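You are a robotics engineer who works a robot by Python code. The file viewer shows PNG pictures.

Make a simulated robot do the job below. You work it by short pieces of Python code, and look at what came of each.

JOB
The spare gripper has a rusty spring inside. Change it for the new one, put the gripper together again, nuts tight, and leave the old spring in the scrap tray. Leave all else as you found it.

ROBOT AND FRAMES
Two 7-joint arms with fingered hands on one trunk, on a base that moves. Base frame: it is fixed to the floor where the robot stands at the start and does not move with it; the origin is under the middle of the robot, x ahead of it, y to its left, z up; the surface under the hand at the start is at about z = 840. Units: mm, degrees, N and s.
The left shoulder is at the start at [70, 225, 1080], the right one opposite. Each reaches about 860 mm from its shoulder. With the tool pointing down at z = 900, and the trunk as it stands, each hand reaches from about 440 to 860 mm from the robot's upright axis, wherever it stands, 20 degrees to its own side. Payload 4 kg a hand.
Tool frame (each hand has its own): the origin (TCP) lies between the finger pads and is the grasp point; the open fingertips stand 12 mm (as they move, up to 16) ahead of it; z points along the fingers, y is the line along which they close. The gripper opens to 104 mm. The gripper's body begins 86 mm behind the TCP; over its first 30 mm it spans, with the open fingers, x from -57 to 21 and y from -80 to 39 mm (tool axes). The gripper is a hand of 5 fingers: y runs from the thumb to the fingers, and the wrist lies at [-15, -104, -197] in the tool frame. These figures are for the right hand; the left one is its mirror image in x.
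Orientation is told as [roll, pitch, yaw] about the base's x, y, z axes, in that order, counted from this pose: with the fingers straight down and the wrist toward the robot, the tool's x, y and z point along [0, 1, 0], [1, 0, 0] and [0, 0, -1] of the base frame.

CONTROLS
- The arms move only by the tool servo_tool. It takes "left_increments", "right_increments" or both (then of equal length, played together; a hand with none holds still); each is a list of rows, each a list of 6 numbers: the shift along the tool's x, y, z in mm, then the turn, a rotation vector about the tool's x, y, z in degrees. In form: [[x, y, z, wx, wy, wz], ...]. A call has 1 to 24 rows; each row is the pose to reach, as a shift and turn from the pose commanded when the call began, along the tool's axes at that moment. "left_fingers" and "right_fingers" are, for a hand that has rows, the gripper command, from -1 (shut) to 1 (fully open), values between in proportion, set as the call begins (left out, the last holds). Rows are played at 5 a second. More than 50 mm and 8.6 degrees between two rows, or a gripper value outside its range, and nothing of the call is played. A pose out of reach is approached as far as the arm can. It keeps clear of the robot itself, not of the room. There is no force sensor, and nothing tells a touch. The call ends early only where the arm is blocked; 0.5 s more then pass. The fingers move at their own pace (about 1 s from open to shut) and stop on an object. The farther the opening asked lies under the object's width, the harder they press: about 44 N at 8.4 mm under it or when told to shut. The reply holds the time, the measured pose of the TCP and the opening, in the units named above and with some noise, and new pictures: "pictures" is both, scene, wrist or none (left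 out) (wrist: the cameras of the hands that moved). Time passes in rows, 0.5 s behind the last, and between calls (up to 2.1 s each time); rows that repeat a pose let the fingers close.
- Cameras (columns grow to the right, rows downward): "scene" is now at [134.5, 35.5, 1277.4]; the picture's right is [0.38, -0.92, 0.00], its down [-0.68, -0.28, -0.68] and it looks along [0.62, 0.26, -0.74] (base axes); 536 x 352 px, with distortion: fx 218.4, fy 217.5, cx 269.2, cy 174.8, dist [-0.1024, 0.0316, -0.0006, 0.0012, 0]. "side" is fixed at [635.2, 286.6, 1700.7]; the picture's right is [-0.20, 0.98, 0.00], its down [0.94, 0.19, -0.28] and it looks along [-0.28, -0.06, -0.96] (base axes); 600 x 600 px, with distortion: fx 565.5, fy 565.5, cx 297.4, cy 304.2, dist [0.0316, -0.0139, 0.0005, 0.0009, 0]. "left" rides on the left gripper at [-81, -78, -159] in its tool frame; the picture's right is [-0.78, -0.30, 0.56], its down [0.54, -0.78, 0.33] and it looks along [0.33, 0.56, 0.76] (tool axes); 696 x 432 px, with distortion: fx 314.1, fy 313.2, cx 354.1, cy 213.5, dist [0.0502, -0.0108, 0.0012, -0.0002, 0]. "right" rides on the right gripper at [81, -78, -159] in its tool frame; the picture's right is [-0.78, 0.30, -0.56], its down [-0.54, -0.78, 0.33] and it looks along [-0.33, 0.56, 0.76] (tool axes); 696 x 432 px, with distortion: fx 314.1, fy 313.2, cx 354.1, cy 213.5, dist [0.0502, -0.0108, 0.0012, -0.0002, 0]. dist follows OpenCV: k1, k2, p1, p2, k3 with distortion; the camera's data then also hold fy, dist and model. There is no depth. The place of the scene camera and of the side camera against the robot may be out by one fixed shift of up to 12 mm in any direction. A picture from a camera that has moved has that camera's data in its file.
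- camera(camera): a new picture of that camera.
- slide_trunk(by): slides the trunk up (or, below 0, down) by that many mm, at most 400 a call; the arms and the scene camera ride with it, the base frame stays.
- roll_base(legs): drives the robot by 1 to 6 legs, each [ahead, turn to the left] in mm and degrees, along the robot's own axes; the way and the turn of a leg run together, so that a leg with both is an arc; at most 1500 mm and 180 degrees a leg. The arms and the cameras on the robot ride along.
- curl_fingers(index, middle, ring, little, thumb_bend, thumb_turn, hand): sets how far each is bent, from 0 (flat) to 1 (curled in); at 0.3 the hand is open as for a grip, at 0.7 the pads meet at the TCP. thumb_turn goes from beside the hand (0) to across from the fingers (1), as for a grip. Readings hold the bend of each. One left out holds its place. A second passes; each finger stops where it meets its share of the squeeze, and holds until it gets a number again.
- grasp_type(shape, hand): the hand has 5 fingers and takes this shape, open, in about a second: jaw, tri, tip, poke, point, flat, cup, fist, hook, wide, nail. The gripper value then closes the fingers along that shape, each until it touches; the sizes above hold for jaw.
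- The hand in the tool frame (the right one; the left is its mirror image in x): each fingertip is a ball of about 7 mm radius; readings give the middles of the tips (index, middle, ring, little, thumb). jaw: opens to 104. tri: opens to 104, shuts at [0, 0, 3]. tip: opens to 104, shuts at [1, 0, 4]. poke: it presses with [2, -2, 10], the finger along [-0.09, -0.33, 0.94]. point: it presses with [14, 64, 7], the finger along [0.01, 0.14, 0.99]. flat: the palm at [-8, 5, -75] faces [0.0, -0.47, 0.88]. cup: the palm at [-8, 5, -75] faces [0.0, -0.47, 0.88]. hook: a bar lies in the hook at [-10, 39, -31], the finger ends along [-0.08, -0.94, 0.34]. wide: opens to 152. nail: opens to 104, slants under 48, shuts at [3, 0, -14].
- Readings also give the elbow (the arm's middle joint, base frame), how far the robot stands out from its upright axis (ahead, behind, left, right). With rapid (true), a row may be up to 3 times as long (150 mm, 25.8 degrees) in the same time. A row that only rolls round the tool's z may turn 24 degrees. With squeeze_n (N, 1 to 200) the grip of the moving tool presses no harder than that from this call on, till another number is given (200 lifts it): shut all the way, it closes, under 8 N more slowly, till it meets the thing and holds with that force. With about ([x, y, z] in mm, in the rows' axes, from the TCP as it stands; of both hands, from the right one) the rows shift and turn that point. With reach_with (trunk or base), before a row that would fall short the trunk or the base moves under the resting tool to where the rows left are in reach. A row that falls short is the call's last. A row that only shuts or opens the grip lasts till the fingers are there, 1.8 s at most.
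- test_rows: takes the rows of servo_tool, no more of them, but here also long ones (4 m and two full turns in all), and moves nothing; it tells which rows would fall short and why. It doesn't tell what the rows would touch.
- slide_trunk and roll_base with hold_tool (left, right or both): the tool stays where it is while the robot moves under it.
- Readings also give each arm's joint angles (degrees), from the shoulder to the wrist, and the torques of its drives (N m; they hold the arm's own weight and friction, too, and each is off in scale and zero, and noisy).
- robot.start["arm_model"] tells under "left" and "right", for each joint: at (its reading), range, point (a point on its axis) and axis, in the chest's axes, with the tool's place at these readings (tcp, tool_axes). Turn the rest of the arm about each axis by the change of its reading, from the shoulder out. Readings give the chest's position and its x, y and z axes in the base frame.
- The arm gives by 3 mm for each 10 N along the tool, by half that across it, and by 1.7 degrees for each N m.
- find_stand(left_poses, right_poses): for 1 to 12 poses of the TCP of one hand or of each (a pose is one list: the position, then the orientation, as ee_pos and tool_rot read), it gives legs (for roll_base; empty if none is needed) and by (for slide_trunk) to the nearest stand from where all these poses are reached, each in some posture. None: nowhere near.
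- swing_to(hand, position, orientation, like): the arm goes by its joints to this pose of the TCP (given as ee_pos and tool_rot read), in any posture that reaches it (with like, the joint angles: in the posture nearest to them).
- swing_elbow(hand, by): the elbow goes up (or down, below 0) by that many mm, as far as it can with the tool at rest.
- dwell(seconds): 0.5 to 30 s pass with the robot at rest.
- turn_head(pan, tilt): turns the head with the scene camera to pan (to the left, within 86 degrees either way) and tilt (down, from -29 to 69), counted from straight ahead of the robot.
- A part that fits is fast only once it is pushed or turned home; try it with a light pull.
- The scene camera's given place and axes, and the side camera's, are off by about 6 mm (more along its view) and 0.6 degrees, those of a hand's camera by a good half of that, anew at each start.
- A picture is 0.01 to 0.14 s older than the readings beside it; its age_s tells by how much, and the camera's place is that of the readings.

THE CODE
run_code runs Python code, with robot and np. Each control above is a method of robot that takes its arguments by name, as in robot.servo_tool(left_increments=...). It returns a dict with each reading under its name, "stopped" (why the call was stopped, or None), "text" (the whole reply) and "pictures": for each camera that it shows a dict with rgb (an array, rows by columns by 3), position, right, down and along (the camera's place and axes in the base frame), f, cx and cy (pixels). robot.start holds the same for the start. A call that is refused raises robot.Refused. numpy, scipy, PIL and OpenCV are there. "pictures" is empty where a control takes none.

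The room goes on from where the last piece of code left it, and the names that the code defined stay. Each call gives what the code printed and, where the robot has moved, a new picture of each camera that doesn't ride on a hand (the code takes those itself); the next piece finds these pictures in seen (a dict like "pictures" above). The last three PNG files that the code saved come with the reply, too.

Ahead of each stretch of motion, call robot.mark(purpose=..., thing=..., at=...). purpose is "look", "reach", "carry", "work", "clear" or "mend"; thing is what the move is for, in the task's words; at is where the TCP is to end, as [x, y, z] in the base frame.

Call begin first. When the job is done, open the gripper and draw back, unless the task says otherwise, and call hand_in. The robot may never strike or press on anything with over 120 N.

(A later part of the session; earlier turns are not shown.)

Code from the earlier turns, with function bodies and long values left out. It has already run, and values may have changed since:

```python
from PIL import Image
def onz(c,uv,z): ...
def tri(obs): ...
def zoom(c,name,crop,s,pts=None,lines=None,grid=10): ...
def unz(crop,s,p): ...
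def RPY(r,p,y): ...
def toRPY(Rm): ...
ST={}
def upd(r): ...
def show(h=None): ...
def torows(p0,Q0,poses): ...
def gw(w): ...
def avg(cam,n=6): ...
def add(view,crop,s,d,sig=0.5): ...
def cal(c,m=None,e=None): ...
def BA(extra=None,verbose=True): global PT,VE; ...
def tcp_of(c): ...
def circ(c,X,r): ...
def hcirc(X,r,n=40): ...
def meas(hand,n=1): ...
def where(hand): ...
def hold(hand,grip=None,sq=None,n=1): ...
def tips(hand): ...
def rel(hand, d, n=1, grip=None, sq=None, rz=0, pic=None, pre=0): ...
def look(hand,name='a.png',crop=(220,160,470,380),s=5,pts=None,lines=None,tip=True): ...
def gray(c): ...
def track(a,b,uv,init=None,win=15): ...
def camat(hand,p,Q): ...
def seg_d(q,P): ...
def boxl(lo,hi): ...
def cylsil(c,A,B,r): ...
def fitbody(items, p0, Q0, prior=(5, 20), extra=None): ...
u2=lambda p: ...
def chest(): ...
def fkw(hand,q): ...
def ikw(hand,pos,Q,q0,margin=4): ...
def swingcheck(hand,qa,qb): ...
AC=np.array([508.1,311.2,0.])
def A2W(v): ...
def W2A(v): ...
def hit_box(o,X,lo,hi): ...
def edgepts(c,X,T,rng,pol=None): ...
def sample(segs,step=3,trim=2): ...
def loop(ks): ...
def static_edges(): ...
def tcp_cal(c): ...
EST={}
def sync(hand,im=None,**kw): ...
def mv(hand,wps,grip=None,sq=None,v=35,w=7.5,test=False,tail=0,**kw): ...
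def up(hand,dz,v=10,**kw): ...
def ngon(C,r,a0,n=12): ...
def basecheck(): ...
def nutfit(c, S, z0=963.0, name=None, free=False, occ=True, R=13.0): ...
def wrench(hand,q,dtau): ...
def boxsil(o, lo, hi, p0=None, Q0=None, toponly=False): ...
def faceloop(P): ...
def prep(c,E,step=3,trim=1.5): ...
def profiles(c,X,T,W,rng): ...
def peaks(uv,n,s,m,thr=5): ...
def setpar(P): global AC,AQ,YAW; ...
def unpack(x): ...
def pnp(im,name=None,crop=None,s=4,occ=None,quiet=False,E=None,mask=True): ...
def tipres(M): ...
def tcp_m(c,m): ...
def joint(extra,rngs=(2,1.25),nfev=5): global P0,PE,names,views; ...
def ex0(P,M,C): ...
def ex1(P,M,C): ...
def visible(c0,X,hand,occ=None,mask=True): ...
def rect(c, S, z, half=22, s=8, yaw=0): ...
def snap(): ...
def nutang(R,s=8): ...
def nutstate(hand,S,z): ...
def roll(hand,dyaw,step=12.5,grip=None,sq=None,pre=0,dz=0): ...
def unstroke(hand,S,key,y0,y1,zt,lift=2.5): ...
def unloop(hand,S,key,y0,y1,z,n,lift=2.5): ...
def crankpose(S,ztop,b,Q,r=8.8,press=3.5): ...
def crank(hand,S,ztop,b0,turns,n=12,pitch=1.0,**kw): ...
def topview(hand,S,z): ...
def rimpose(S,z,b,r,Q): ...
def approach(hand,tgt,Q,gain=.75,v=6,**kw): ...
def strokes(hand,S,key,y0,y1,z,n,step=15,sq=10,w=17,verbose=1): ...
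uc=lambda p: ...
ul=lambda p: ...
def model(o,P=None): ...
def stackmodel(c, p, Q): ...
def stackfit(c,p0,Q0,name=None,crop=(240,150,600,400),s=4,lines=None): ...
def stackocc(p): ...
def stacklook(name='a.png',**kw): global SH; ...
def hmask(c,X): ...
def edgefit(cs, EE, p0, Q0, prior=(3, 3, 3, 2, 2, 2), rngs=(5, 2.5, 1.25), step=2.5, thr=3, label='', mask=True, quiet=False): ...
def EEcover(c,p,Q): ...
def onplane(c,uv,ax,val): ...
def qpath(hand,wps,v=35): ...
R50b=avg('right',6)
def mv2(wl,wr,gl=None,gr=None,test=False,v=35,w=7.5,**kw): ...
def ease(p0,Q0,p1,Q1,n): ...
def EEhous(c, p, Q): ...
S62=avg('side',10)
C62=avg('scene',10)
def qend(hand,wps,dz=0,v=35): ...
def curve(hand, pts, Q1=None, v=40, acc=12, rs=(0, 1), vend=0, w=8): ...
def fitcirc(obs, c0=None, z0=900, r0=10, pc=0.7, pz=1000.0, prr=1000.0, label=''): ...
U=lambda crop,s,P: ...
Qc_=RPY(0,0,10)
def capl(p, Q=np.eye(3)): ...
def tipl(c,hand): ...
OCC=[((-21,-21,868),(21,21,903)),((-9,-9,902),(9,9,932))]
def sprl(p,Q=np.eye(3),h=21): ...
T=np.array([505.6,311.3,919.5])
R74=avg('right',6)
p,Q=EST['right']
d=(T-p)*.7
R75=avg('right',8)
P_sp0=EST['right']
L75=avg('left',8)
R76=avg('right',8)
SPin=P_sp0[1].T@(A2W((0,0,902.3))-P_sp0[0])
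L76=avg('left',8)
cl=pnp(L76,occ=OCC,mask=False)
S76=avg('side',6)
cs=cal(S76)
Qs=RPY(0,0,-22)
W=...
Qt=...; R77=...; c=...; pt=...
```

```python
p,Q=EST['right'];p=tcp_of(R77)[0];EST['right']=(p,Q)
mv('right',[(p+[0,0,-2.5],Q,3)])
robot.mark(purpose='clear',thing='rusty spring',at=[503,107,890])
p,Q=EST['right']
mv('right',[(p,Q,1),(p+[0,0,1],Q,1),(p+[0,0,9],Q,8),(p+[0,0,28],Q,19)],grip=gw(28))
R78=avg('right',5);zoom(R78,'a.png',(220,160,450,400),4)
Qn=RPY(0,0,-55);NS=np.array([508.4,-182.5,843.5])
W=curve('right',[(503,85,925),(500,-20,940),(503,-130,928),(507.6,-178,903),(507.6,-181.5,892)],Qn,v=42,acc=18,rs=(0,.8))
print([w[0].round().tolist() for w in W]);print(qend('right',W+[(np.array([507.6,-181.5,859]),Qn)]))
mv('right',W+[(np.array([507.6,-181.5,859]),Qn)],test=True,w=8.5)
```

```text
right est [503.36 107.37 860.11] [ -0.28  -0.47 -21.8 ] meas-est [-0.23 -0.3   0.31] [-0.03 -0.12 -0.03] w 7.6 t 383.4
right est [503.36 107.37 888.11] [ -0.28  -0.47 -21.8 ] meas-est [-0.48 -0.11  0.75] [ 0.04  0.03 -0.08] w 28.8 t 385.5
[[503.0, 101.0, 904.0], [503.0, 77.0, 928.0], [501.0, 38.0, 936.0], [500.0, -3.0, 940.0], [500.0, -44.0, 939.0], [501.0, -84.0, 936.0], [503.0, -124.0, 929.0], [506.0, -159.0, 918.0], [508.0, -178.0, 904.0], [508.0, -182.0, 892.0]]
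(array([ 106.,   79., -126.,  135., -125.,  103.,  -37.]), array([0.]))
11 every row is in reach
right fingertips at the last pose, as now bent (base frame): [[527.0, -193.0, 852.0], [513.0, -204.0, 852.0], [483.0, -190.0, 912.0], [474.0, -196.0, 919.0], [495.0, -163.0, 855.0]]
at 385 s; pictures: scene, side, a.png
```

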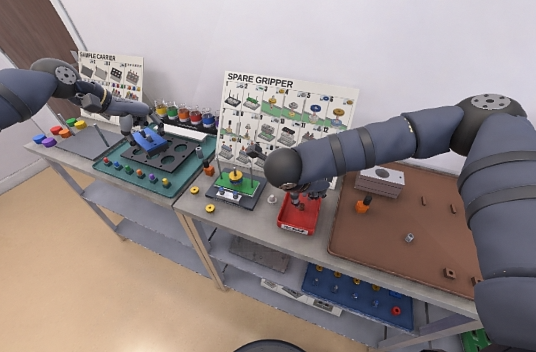

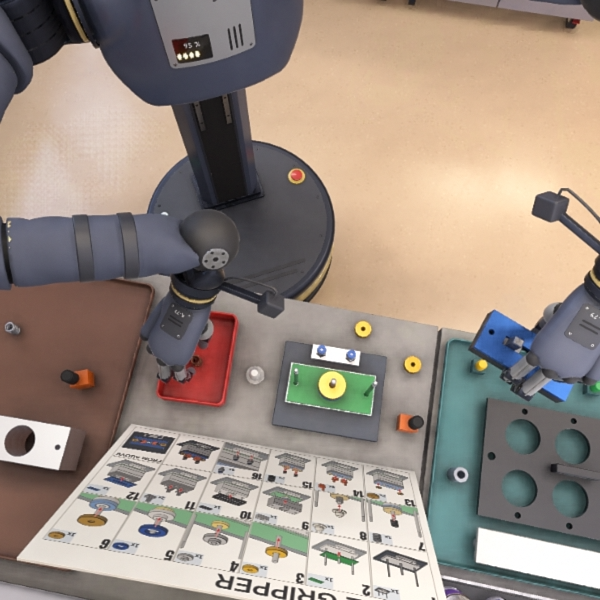

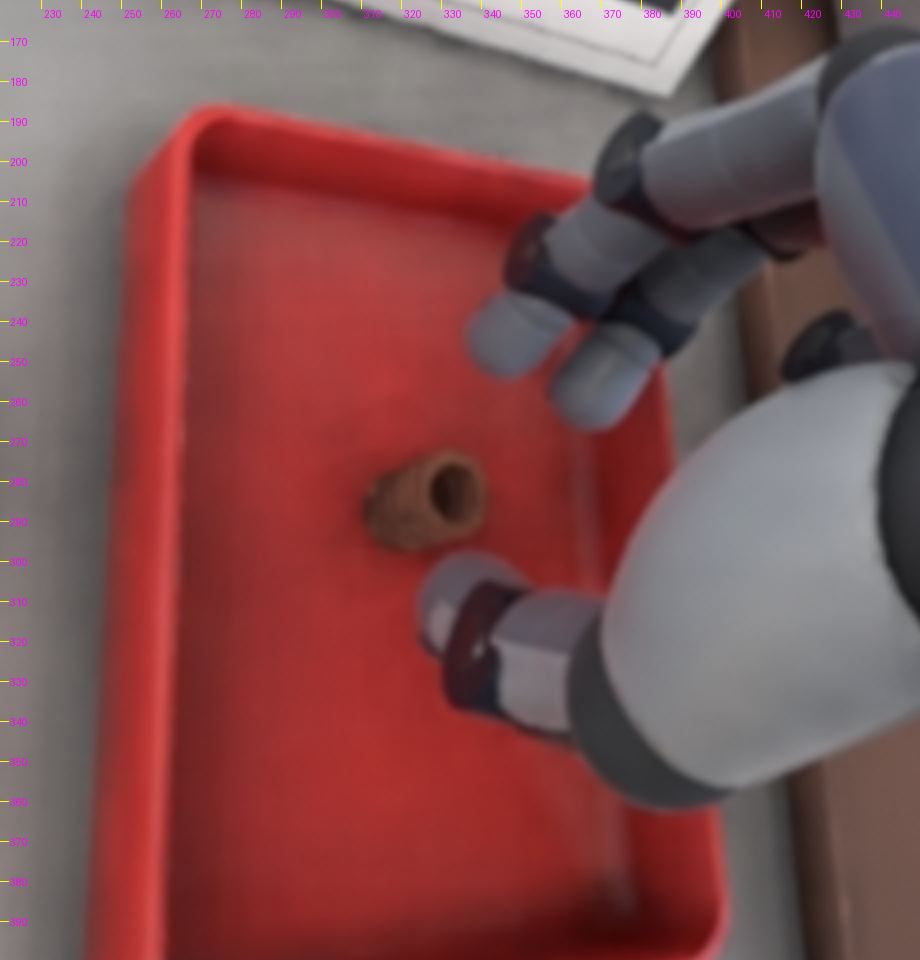

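```python
robot.mark(purpose='reach',thing='new spring',at=[507.6,-181.5,860])
mv('right',W,w=8.5)
R79=avg('right',12);c=cal(R79);pt,Qt=tcp_of(R79);tips('right');show('right');print(pt,toRPY(Qt))
crB=(290,240,370,320);zoom(c,'a.png',crB,12,lines=sprl(NS))
zoom(c,'b.png',(0,0,696,432),2)
```

```text
right est [ 507.6 -181.5  892. ] [ -0.   0. -55.] meas-est [ 0.12  0.28 -1.1 ] [0.07 0.15 0.14] w 28.8 t 387.9
tips [[8.9, 21.2, 3.5], [-9.2, 20.7, 4.9], [-25.1, -7.4, -55.2], [-36.4, -8.1, -61.4], [-0.3, -22.4, 1.4]] w 28.8 tq [5.16, -5.62, 3.96, -0.85, -0.74, 0.57, 0.48]
right pos [507.1, -180.9, 890.5] rot [0.1, 0.2, -54.8] w 28.8 tri q [114.2, 80.2, -128.3, 136.9, -121.1, 106.0, -39.8]
t 387.9 stopped None
[ 508.33 -181.55  891.29] [  0.07   0.15 -54.86]
at 388 s; pictures: scene, side, a.png, b.png
```

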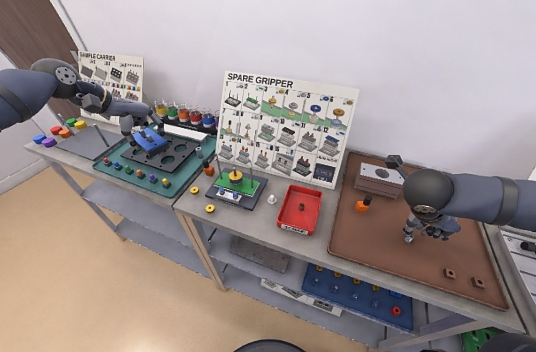

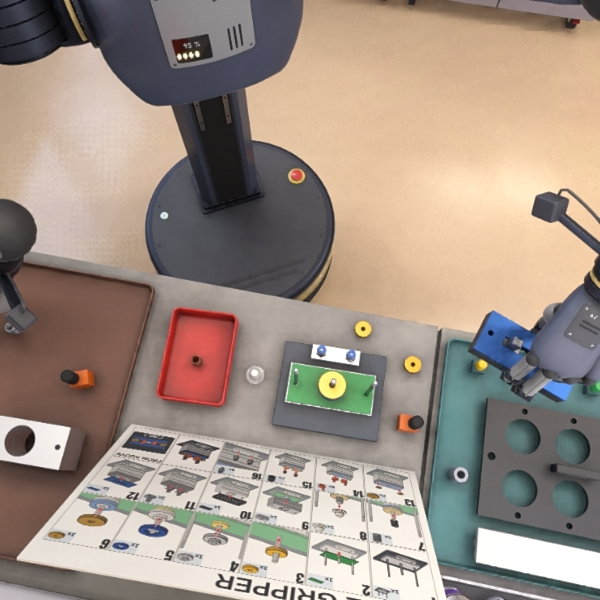

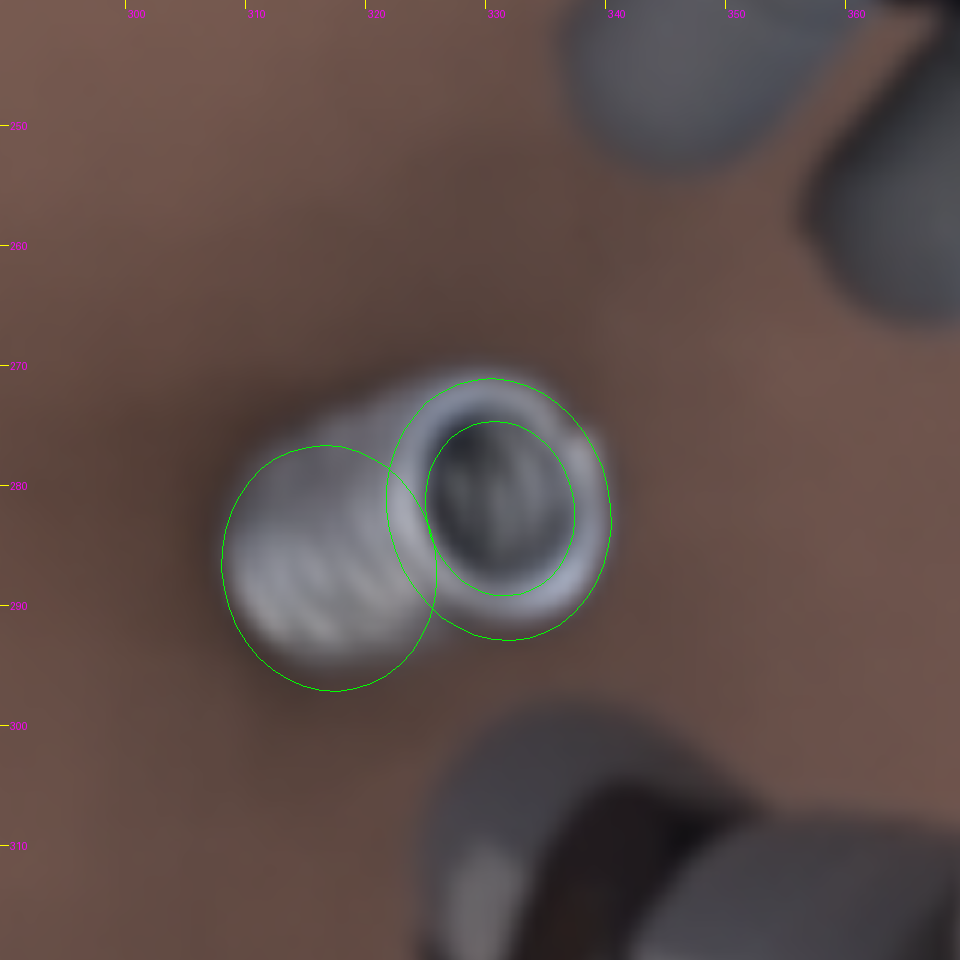

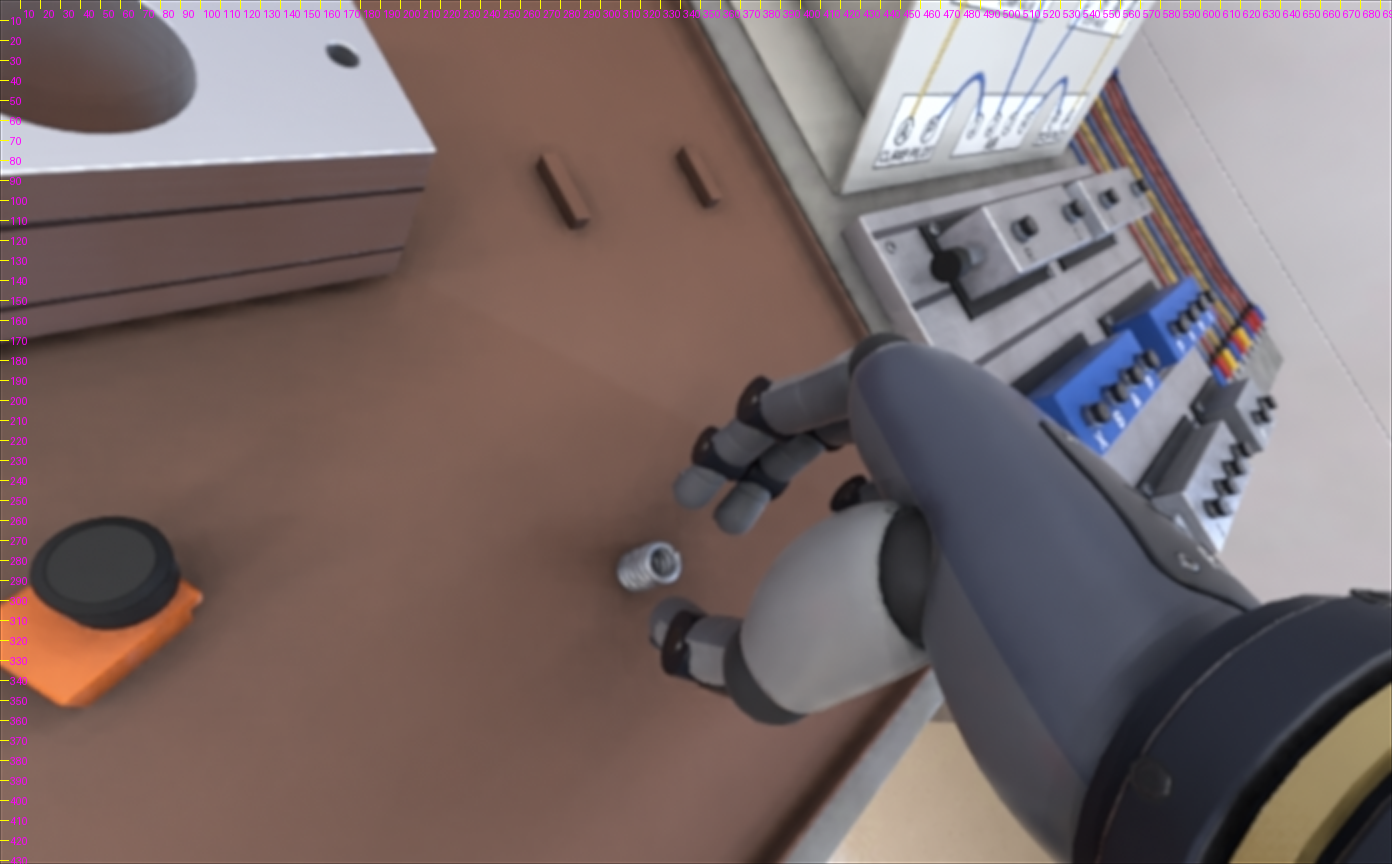

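```python
uvtop=unz(crB,12,(498,497))
X,res=tri([(cal(S62),np.array([9.3,326.7])),(cal(C62),np.array([410.5,235.7])),(cal(R50b),np.array([421,420.7])),(c,uvtop)]);print(X,res)
NT=onz(c,uvtop,X[2]);print(NT)
EST['right']=(pt,Qt);T=np.r_[NT[:2]-1.2*Qn[:2,1],860.3]
approach('right',T,Qn,v=8,grip=gw(23))
R80=avg('right',12);c=cal(R80);pt,Qt=tcp_of(R80);tips('right');print(pt,toRPY(Qt),T)
crB=(315,230,395,310);zoom(c,'a.png',crB,12,lines=sprl(NT-[0,0,21])+[circ(c,pt+Qt@np.array(ST['right_fingertips'][i]),7) for i in(0,1,4)])
```

```text
[ 508.68 -182.5   864.82] [0.97, 0.44, 0.54, 0.54]
[ 509.06 -182.47  864.82]
right est [ 508.36 -181.5   860.3 ] [  0.   0. -55.] meas-est [ 0.1  -0.27 -0.16] [-0.02  0.03  0.1 ] w 23.5 t 389.1
tips [[7.6, 17.7, 4.4], [-9.9, 19.5, 3.7], [-25.1, -7.4, -55.2], [-36.4, -8.1, -61.4], [0.1, -19.5, 2.8]] w 23.5 tq [5.72, -5.2, 4.12, -0.96, -0.62, 0.49, 0.53]
[ 508.53 -182.04  860.17] [ -0.02   0.03 -54.9 ] [ 508.37 -181.48  860.3 ]
at 389 s; pictures: scene, side, a.png
```

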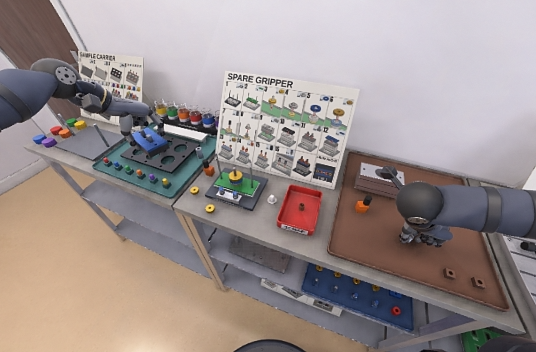

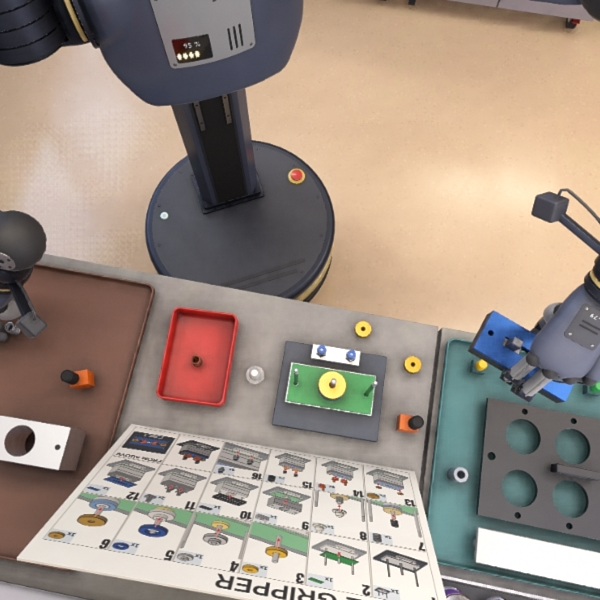

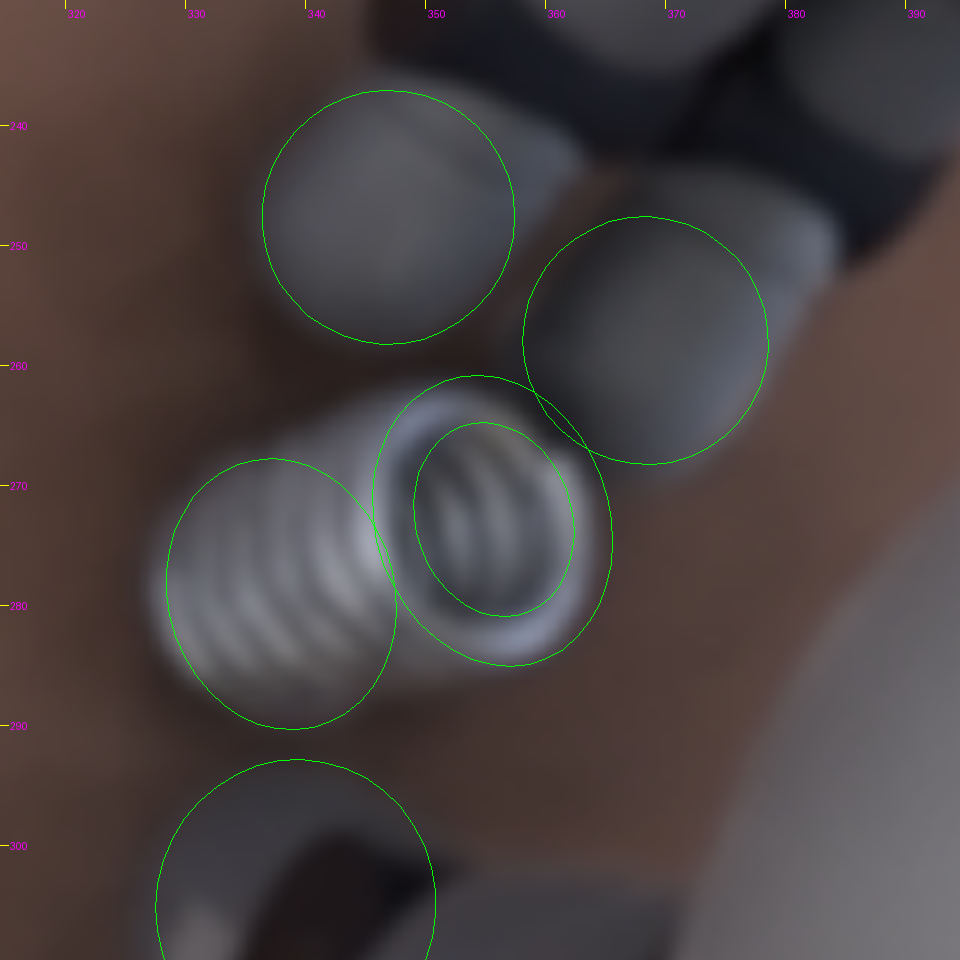

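```python
EST['right']=(pt,Qt)
hold('right',gw(6.5),n=3)
R81=avg('right',10);c=cal(R81);tips('right');pt,Qt=tcp_of(R81)
crB=(315,235,385,305);zoom(c,'a.png',crB,13,lines=sprl(pt+Qt@SPin))
robot.mark(purpose='carry',thing='new spring',at=[505.4,311.2,919])
mv('right',[(EST['right'][0]+[0,0,8],Qn,8),(EST['right'][0]+[0,0,24],Qn,16)])
R82=avg('right',10);c=cal(R82);tips('right');pt,Qt=tcp_of(R82)
zoom(c,'b.png',crB,13,lines=sprl(pt+Qt@SPin))
```

```text
tips [[8.1, 11.3, 3.5], [-9.2, 9.5, 3.3], [-24.5, -6.2, -63.1], [-36.3, -6.1, -68.8], [0.4, -8.7, 2.0]] w 9.4 tq [6.33, -4.4, 3.86, -0.87, -0.5, 0.96, 0.38]
right est [ 508.53 -182.04  884.17] [  0.   0. -55.] meas-est [ 0.31 -0.03  0.4 ] [-0.02  0.13 -0.38] w 8.0 t 391.7
tips [[8.7, 11.3, 4.3], [-8.6, 10.2, 2.4], [-24.6, -3.8, -66.0], [-37.2, -6.2, -69.7], [0.3, -9.9, 1.7]] w 8.0 tq [6.59, -5.75, 4.47, -1.0, -0.58, 0.73, 0.53]
at 392 s; pictures: scene, side, a.png, b.png
```

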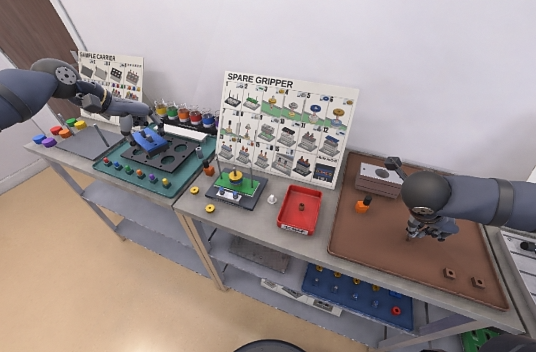

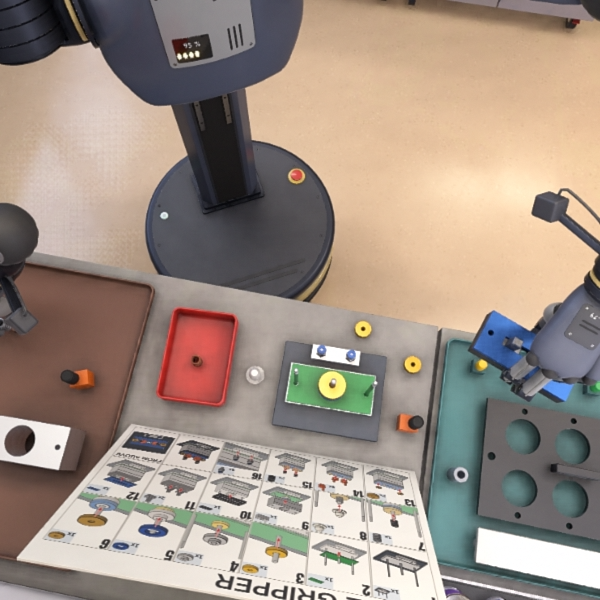

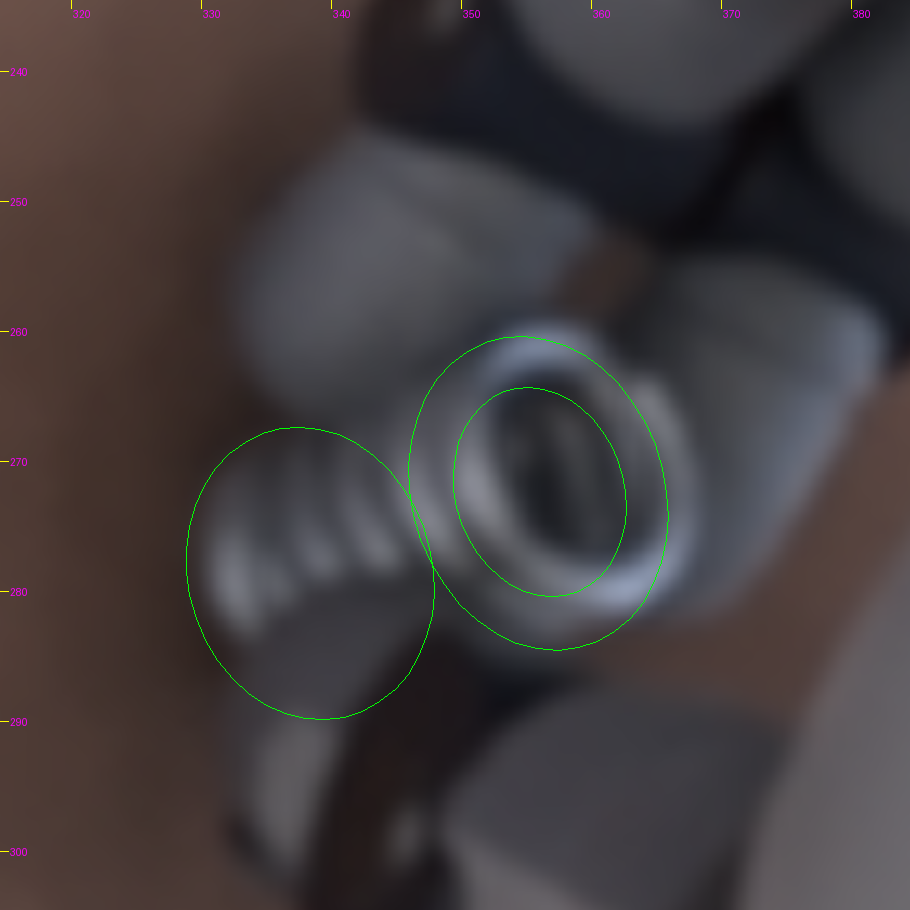

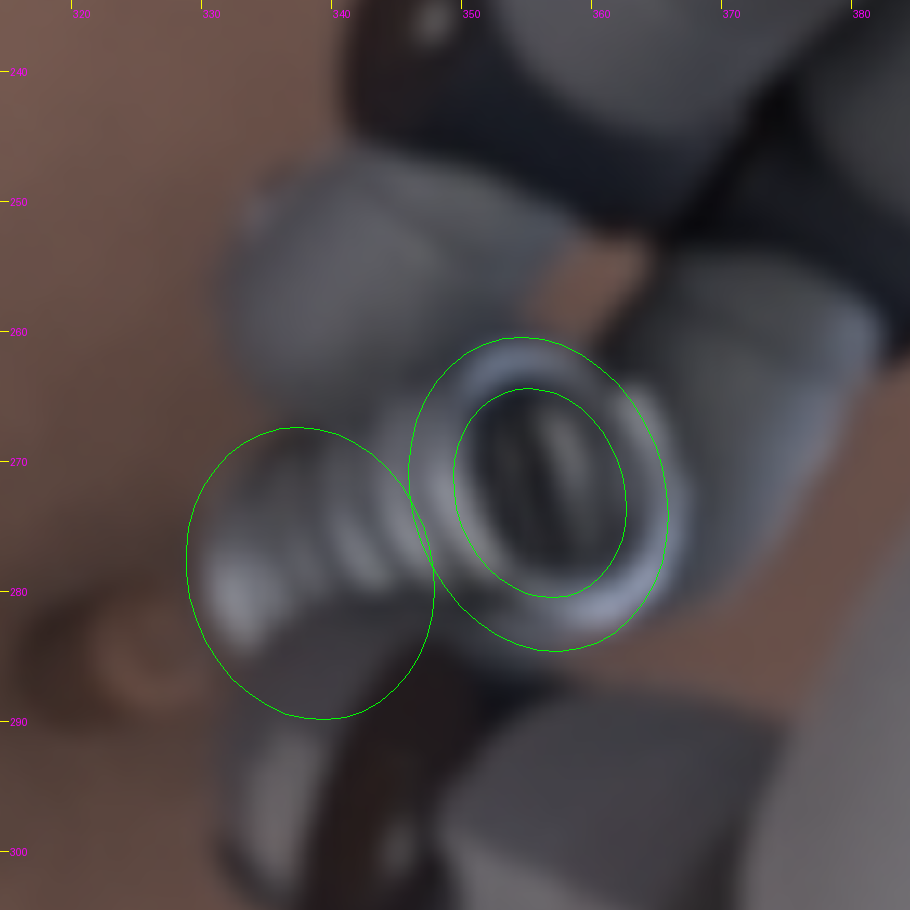

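```python
W=curve('right',[(506,-160,925),(502,-60,965),(502,120,995),(505,255,1002),(505.3,303,984),(505.4,311.2,956)],Qc_,v=44,acc=16,rs=(.1,.85))
print([w[0].round().tolist() for w in W])
if mv('right',W,test=True,w=8.5):
    mv('right',W,w=8.5)
    R83=avg('right',10);c=sync('right',R83,occ=OCC);tips('right');cR83=c;pt,Qt=EST['right'];show('right')
    crB=(305,235,385,305);zoom(c,'a.png',crB,13,lines=sprl(pt+Qt@SPin)+[hcirc(A2W((0,0,931)),4)])
    L83=avg('left',10);cl=pnp(L83,occ=OCC,mask=False);cL83=cl;crL=(505,0,565,75);zoom(cl,'b.png',crL,15,lines=sprl(pt+Qt@SPin));zoom(cl,'c.png',crL,15)
```

```text
[[508.0, -177.0, 898.0], [506.0, -162.0, 923.0], [504.0, -127.0, 944.0], [502.0, -89.0, 958.0], [502.0, -49.0, 968.0], [502.0, -9.0, 976.0], [502.0, 31.0, 984.0], [502.0, 71.0, 990.0], [502.0, 112.0, 994.0], [502.0, 152.0, 997.0], [504.0, 193.0, 1000.0], [505.0, 234.0, 1002.0], [505.0, 274.0, 999.0], [505.0, 302.0, 985.0], [505.0, 310.0, 966.0], [505.0, 311.0, 956.0]]
16 every row is in reach
right fingertips at the last pose, as now bent (base frame): [[515.0, 323.0, 951.0], [517.0, 305.0, 953.0], [506.0, 286.0, 1021.0], [506.0, 274.0, 1025.0], [496.0, 310.0, 953.0]]
right est [505.4 311.2 956. ] [ 0.  0. 10.] meas-est [ 0.98  0.92 -1.28] [-0.12  0.07 -0.37] w 8.2 t 395.4
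pnp right n 192 / 221 med|res| 0.16 d [-0.27 -0.54  0.57 -0.01 -0.02 -0.02]
  sync right [505.9  311.96 955.55] [-0.13  0.06  9.6 ] asm [ -0.6    0.5  955.55]
tips [[8.6, 9.7, 3.8], [-9.8, 8.8, 2.8], [-24.6, -3.8, -66.0], [-37.2, -6.2, -69.7], [0.3, -9.9, 1.7]] w 8.2 tq [16.26, 0.07, 5.18, -2.87, -0.98, 0.14, 0.52]
right pos [506.6, 311.7, 954.5] rot [-0.1, 0.0, 9.6] w 8.2 tri q [104.7, 6.9, -107.0, 85.3, -111.0, 82.0, -78.4]
t 395.4 stopped None
pnp left n 189 / 246 med|res| 0.12 d [ 0.53 -0.53 -0.69 -0.01  0.03  0.02]
at 395 s; pictures: scene, side, a.png, b.png, c.png
```

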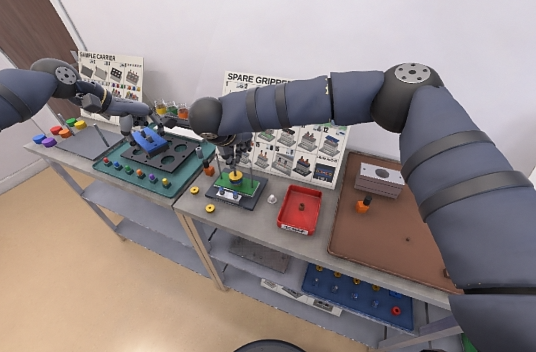

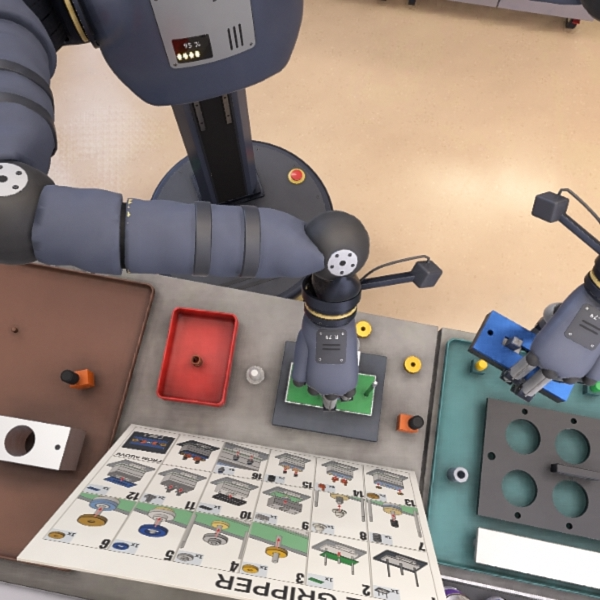

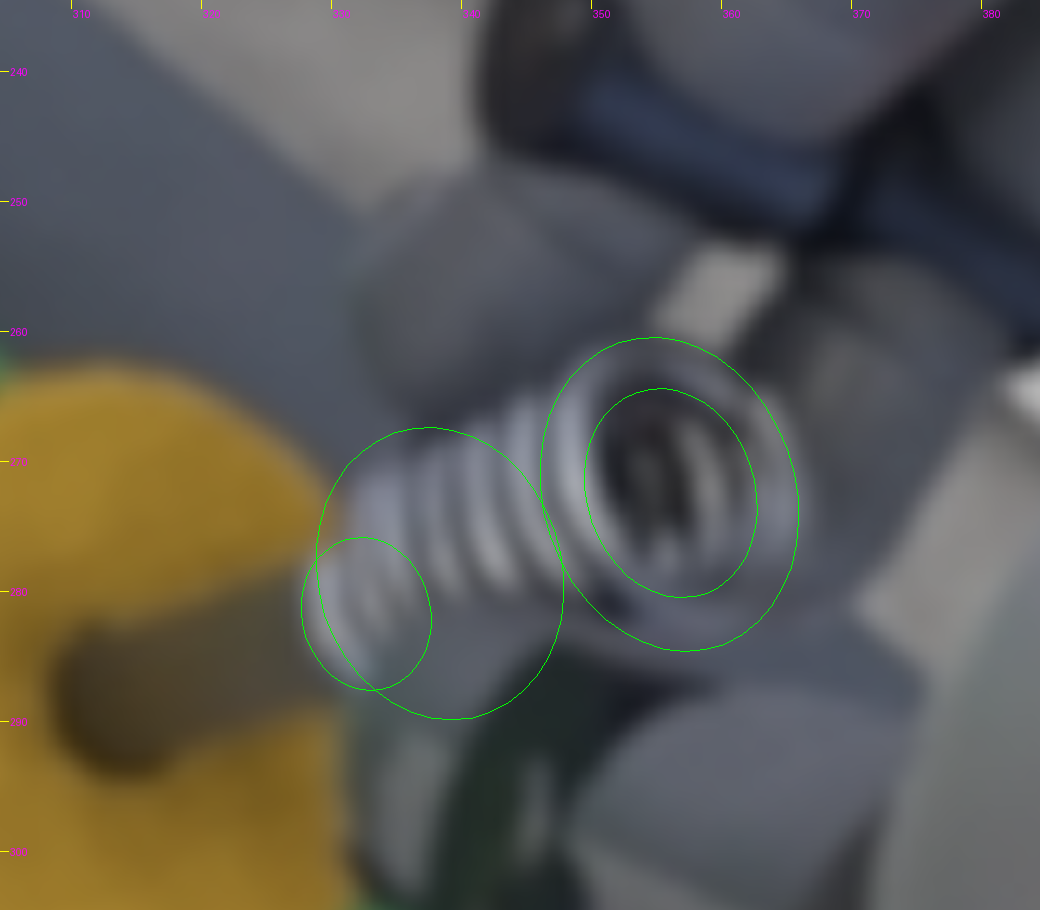

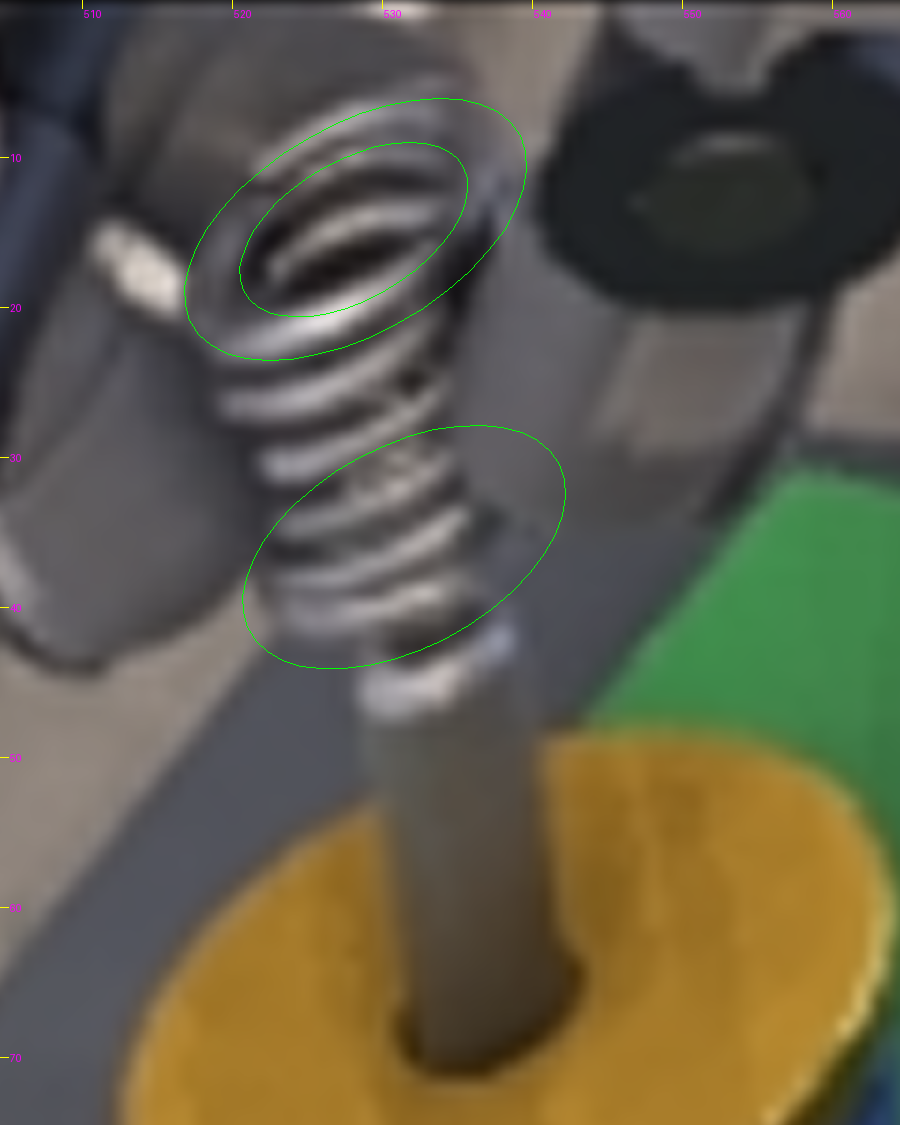

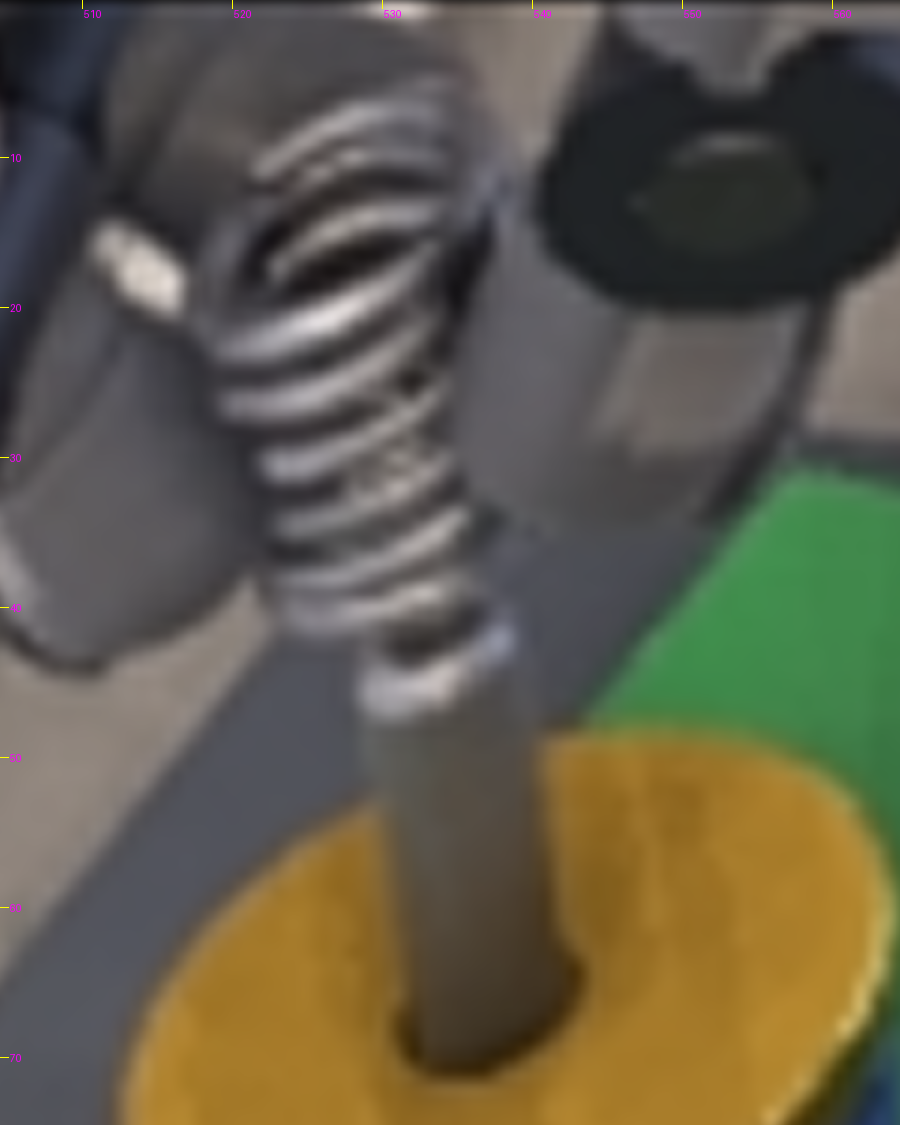

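```python
SPin2=np.array([-.11,1.19,15.3])
def spstate(name='a.png'):
    im=avg('right',8);c=sync('right',im,occ=OCC);pt,Qt=EST['right'];b=pt+Qt@SPin2;print('  spring foot asm',W2A(b))
    A=zoom(c,None,(305,235,385,315),9,lines=sprl(b,h=20)+[hcirc(A2W((0,0,931)),4)])
    L=avg('left',8);cl=pnp(L,occ=OCC,mask=False,quiet=True);B=zoom(cl,None,(505,5,565,85),9,lines=sprl(b,h=20)[1:2]);C=zoom(cl,None,(505,5,565,85),9)
    Wd=Image.new('RGB',(1800,720));Wd.paste(A,(0,0));Wd.paste(B,(720,0));Wd.paste(C,(1260,0));Wd.save(name);return b
p,Q=EST['right'];b=p+Q@SPin2;d=np.r_[(AC[:2]-b[:2])*.75,-7]
mv('right',[(p+d,Q,3.6)])
b=spstate()
```

```text
right est [505.47 311.56 948.55] [-0.13  0.06  9.6 ] meas-est [-0.85 -0.67  0.23] [0.06 0.09 0.03] w 9.8 t 396.3
pnp right n 180 / 213 med|res| 0.16 d [ 1.06  0.22 -0.85  0.02 -0.03 -0.03]
  sync right [505.24 311.2  949.06] [-0.05  0.11  9.6 ] asm [ -1.28  -0.23 949.06]
  spring foot asm [ -0.11  -0.2  933.75]
at 396 s; pictures: scene, side, a.png
```

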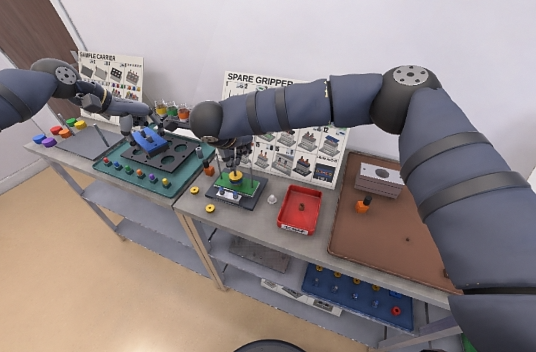

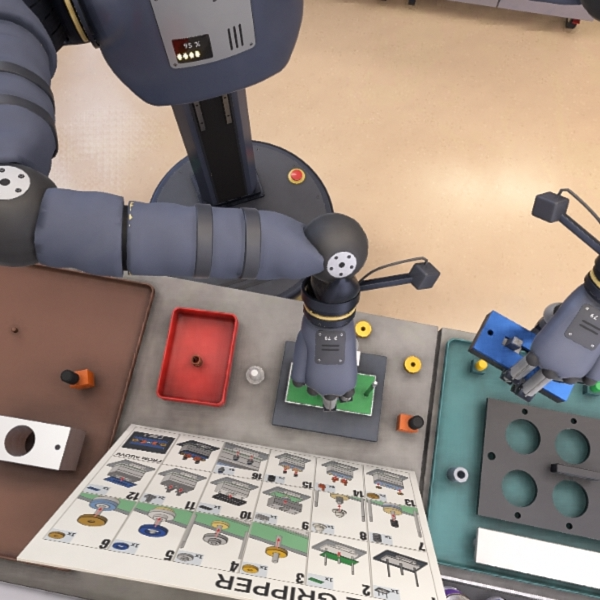

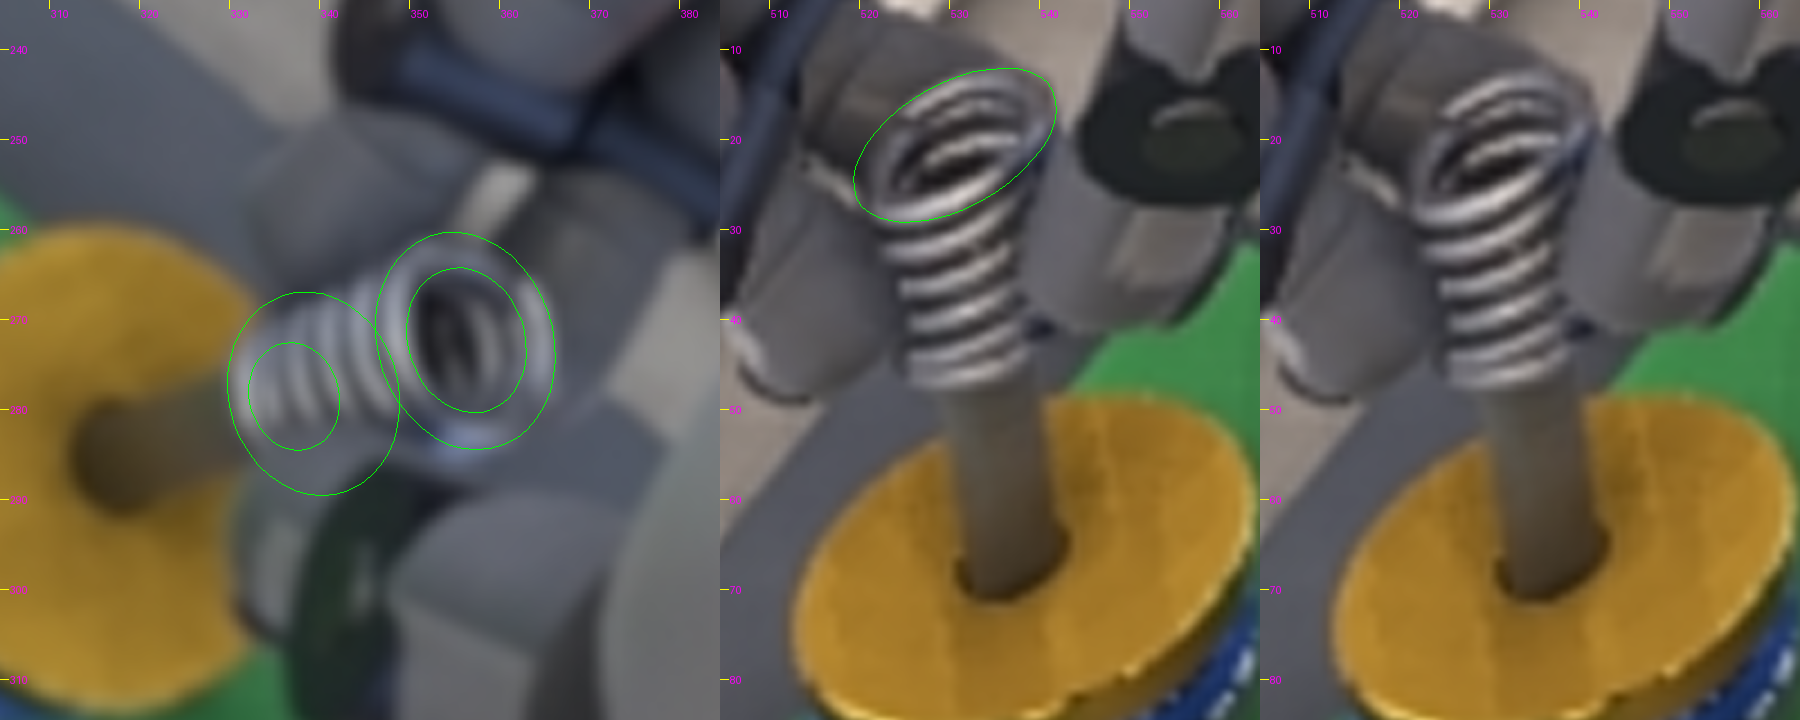

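```python
robot.mark(purpose='work',thing='new spring onto the shaft',at=[505.4,311.2,917])
p,Q=EST['right']
mv('right',[(p+[0,.1,-9],Q,2.3)])
b=spstate()
```

```text
right est [505.24 311.3  940.06] [-0.05  0.11  9.6 ] meas-est [ 0.03 -0.78 -1.  ] [-0.04  0.04  0.05] w 9.0 t 397.6
pnp right n 173 / 209 med|res| 0.15 d [ 0.02  0.77  0.13  0.03 -0.02 -0.04]
  sync right [505.09 310.63 939.13] [-0.06  0.12  9.61] asm [ -1.46  -0.8  939.13]
  spring foot asm [ -0.29  -0.77 923.83]
at 398 s; pictures: scene, side, a.png
```

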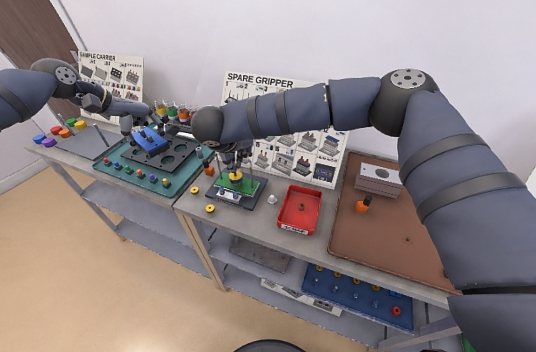

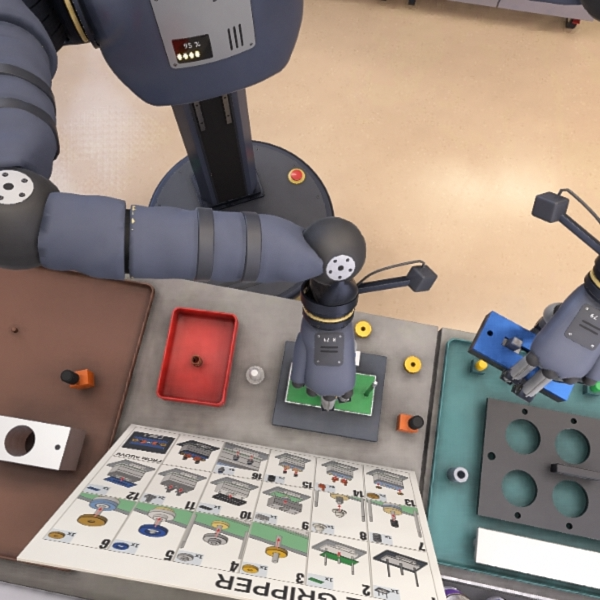

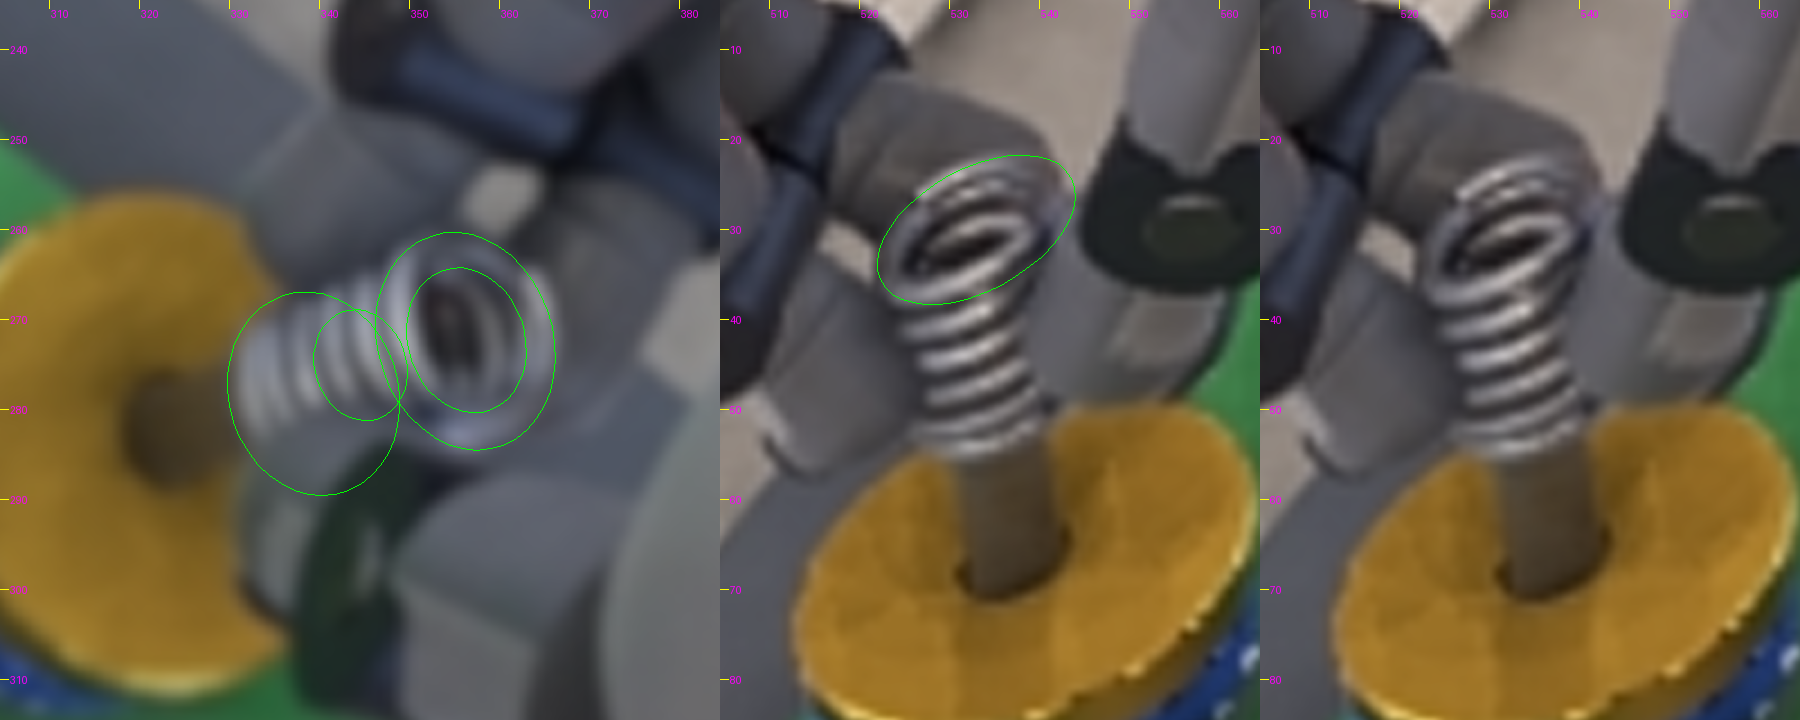

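```python
p,Q=EST['right']
mv('right',[(p+[0.1,.6,-18],Q,4.5),(p+[0.1,.6,-23],Q,2.5)])
b=spstate();tips('right')
```

```text
right est [505.19 311.23 916.13] [-0.06  0.12  9.61] meas-est [-0.69  0.94  0.8 ] [-0.06 -0.05  0.05] w 8.5 t 399.3
pnp right n 158 / 193 med|res| 0.16 d [ 1.02  0.17 -0.02  0.02 -0.03 -0.05]
  sync right [505.06 311.66 918.07] [-0.1   0.03  9.61] asm [ -1.45   0.23 918.07]
  spring foot asm [ -0.26   0.25 902.77]
tips [[9.7, 9.9, 4.2], [-8.9, 9.7, 3.0], [-24.6, -3.8, -66.0], [-37.2, -6.2, -69.7], [0.6, -11.3, 2.1]] w 8.5 tq [16.5, -1.0, 5.9, -2.44, -0.8, -0.12, 0.54]
at 399 s; pictures: scene, side, a.png
```

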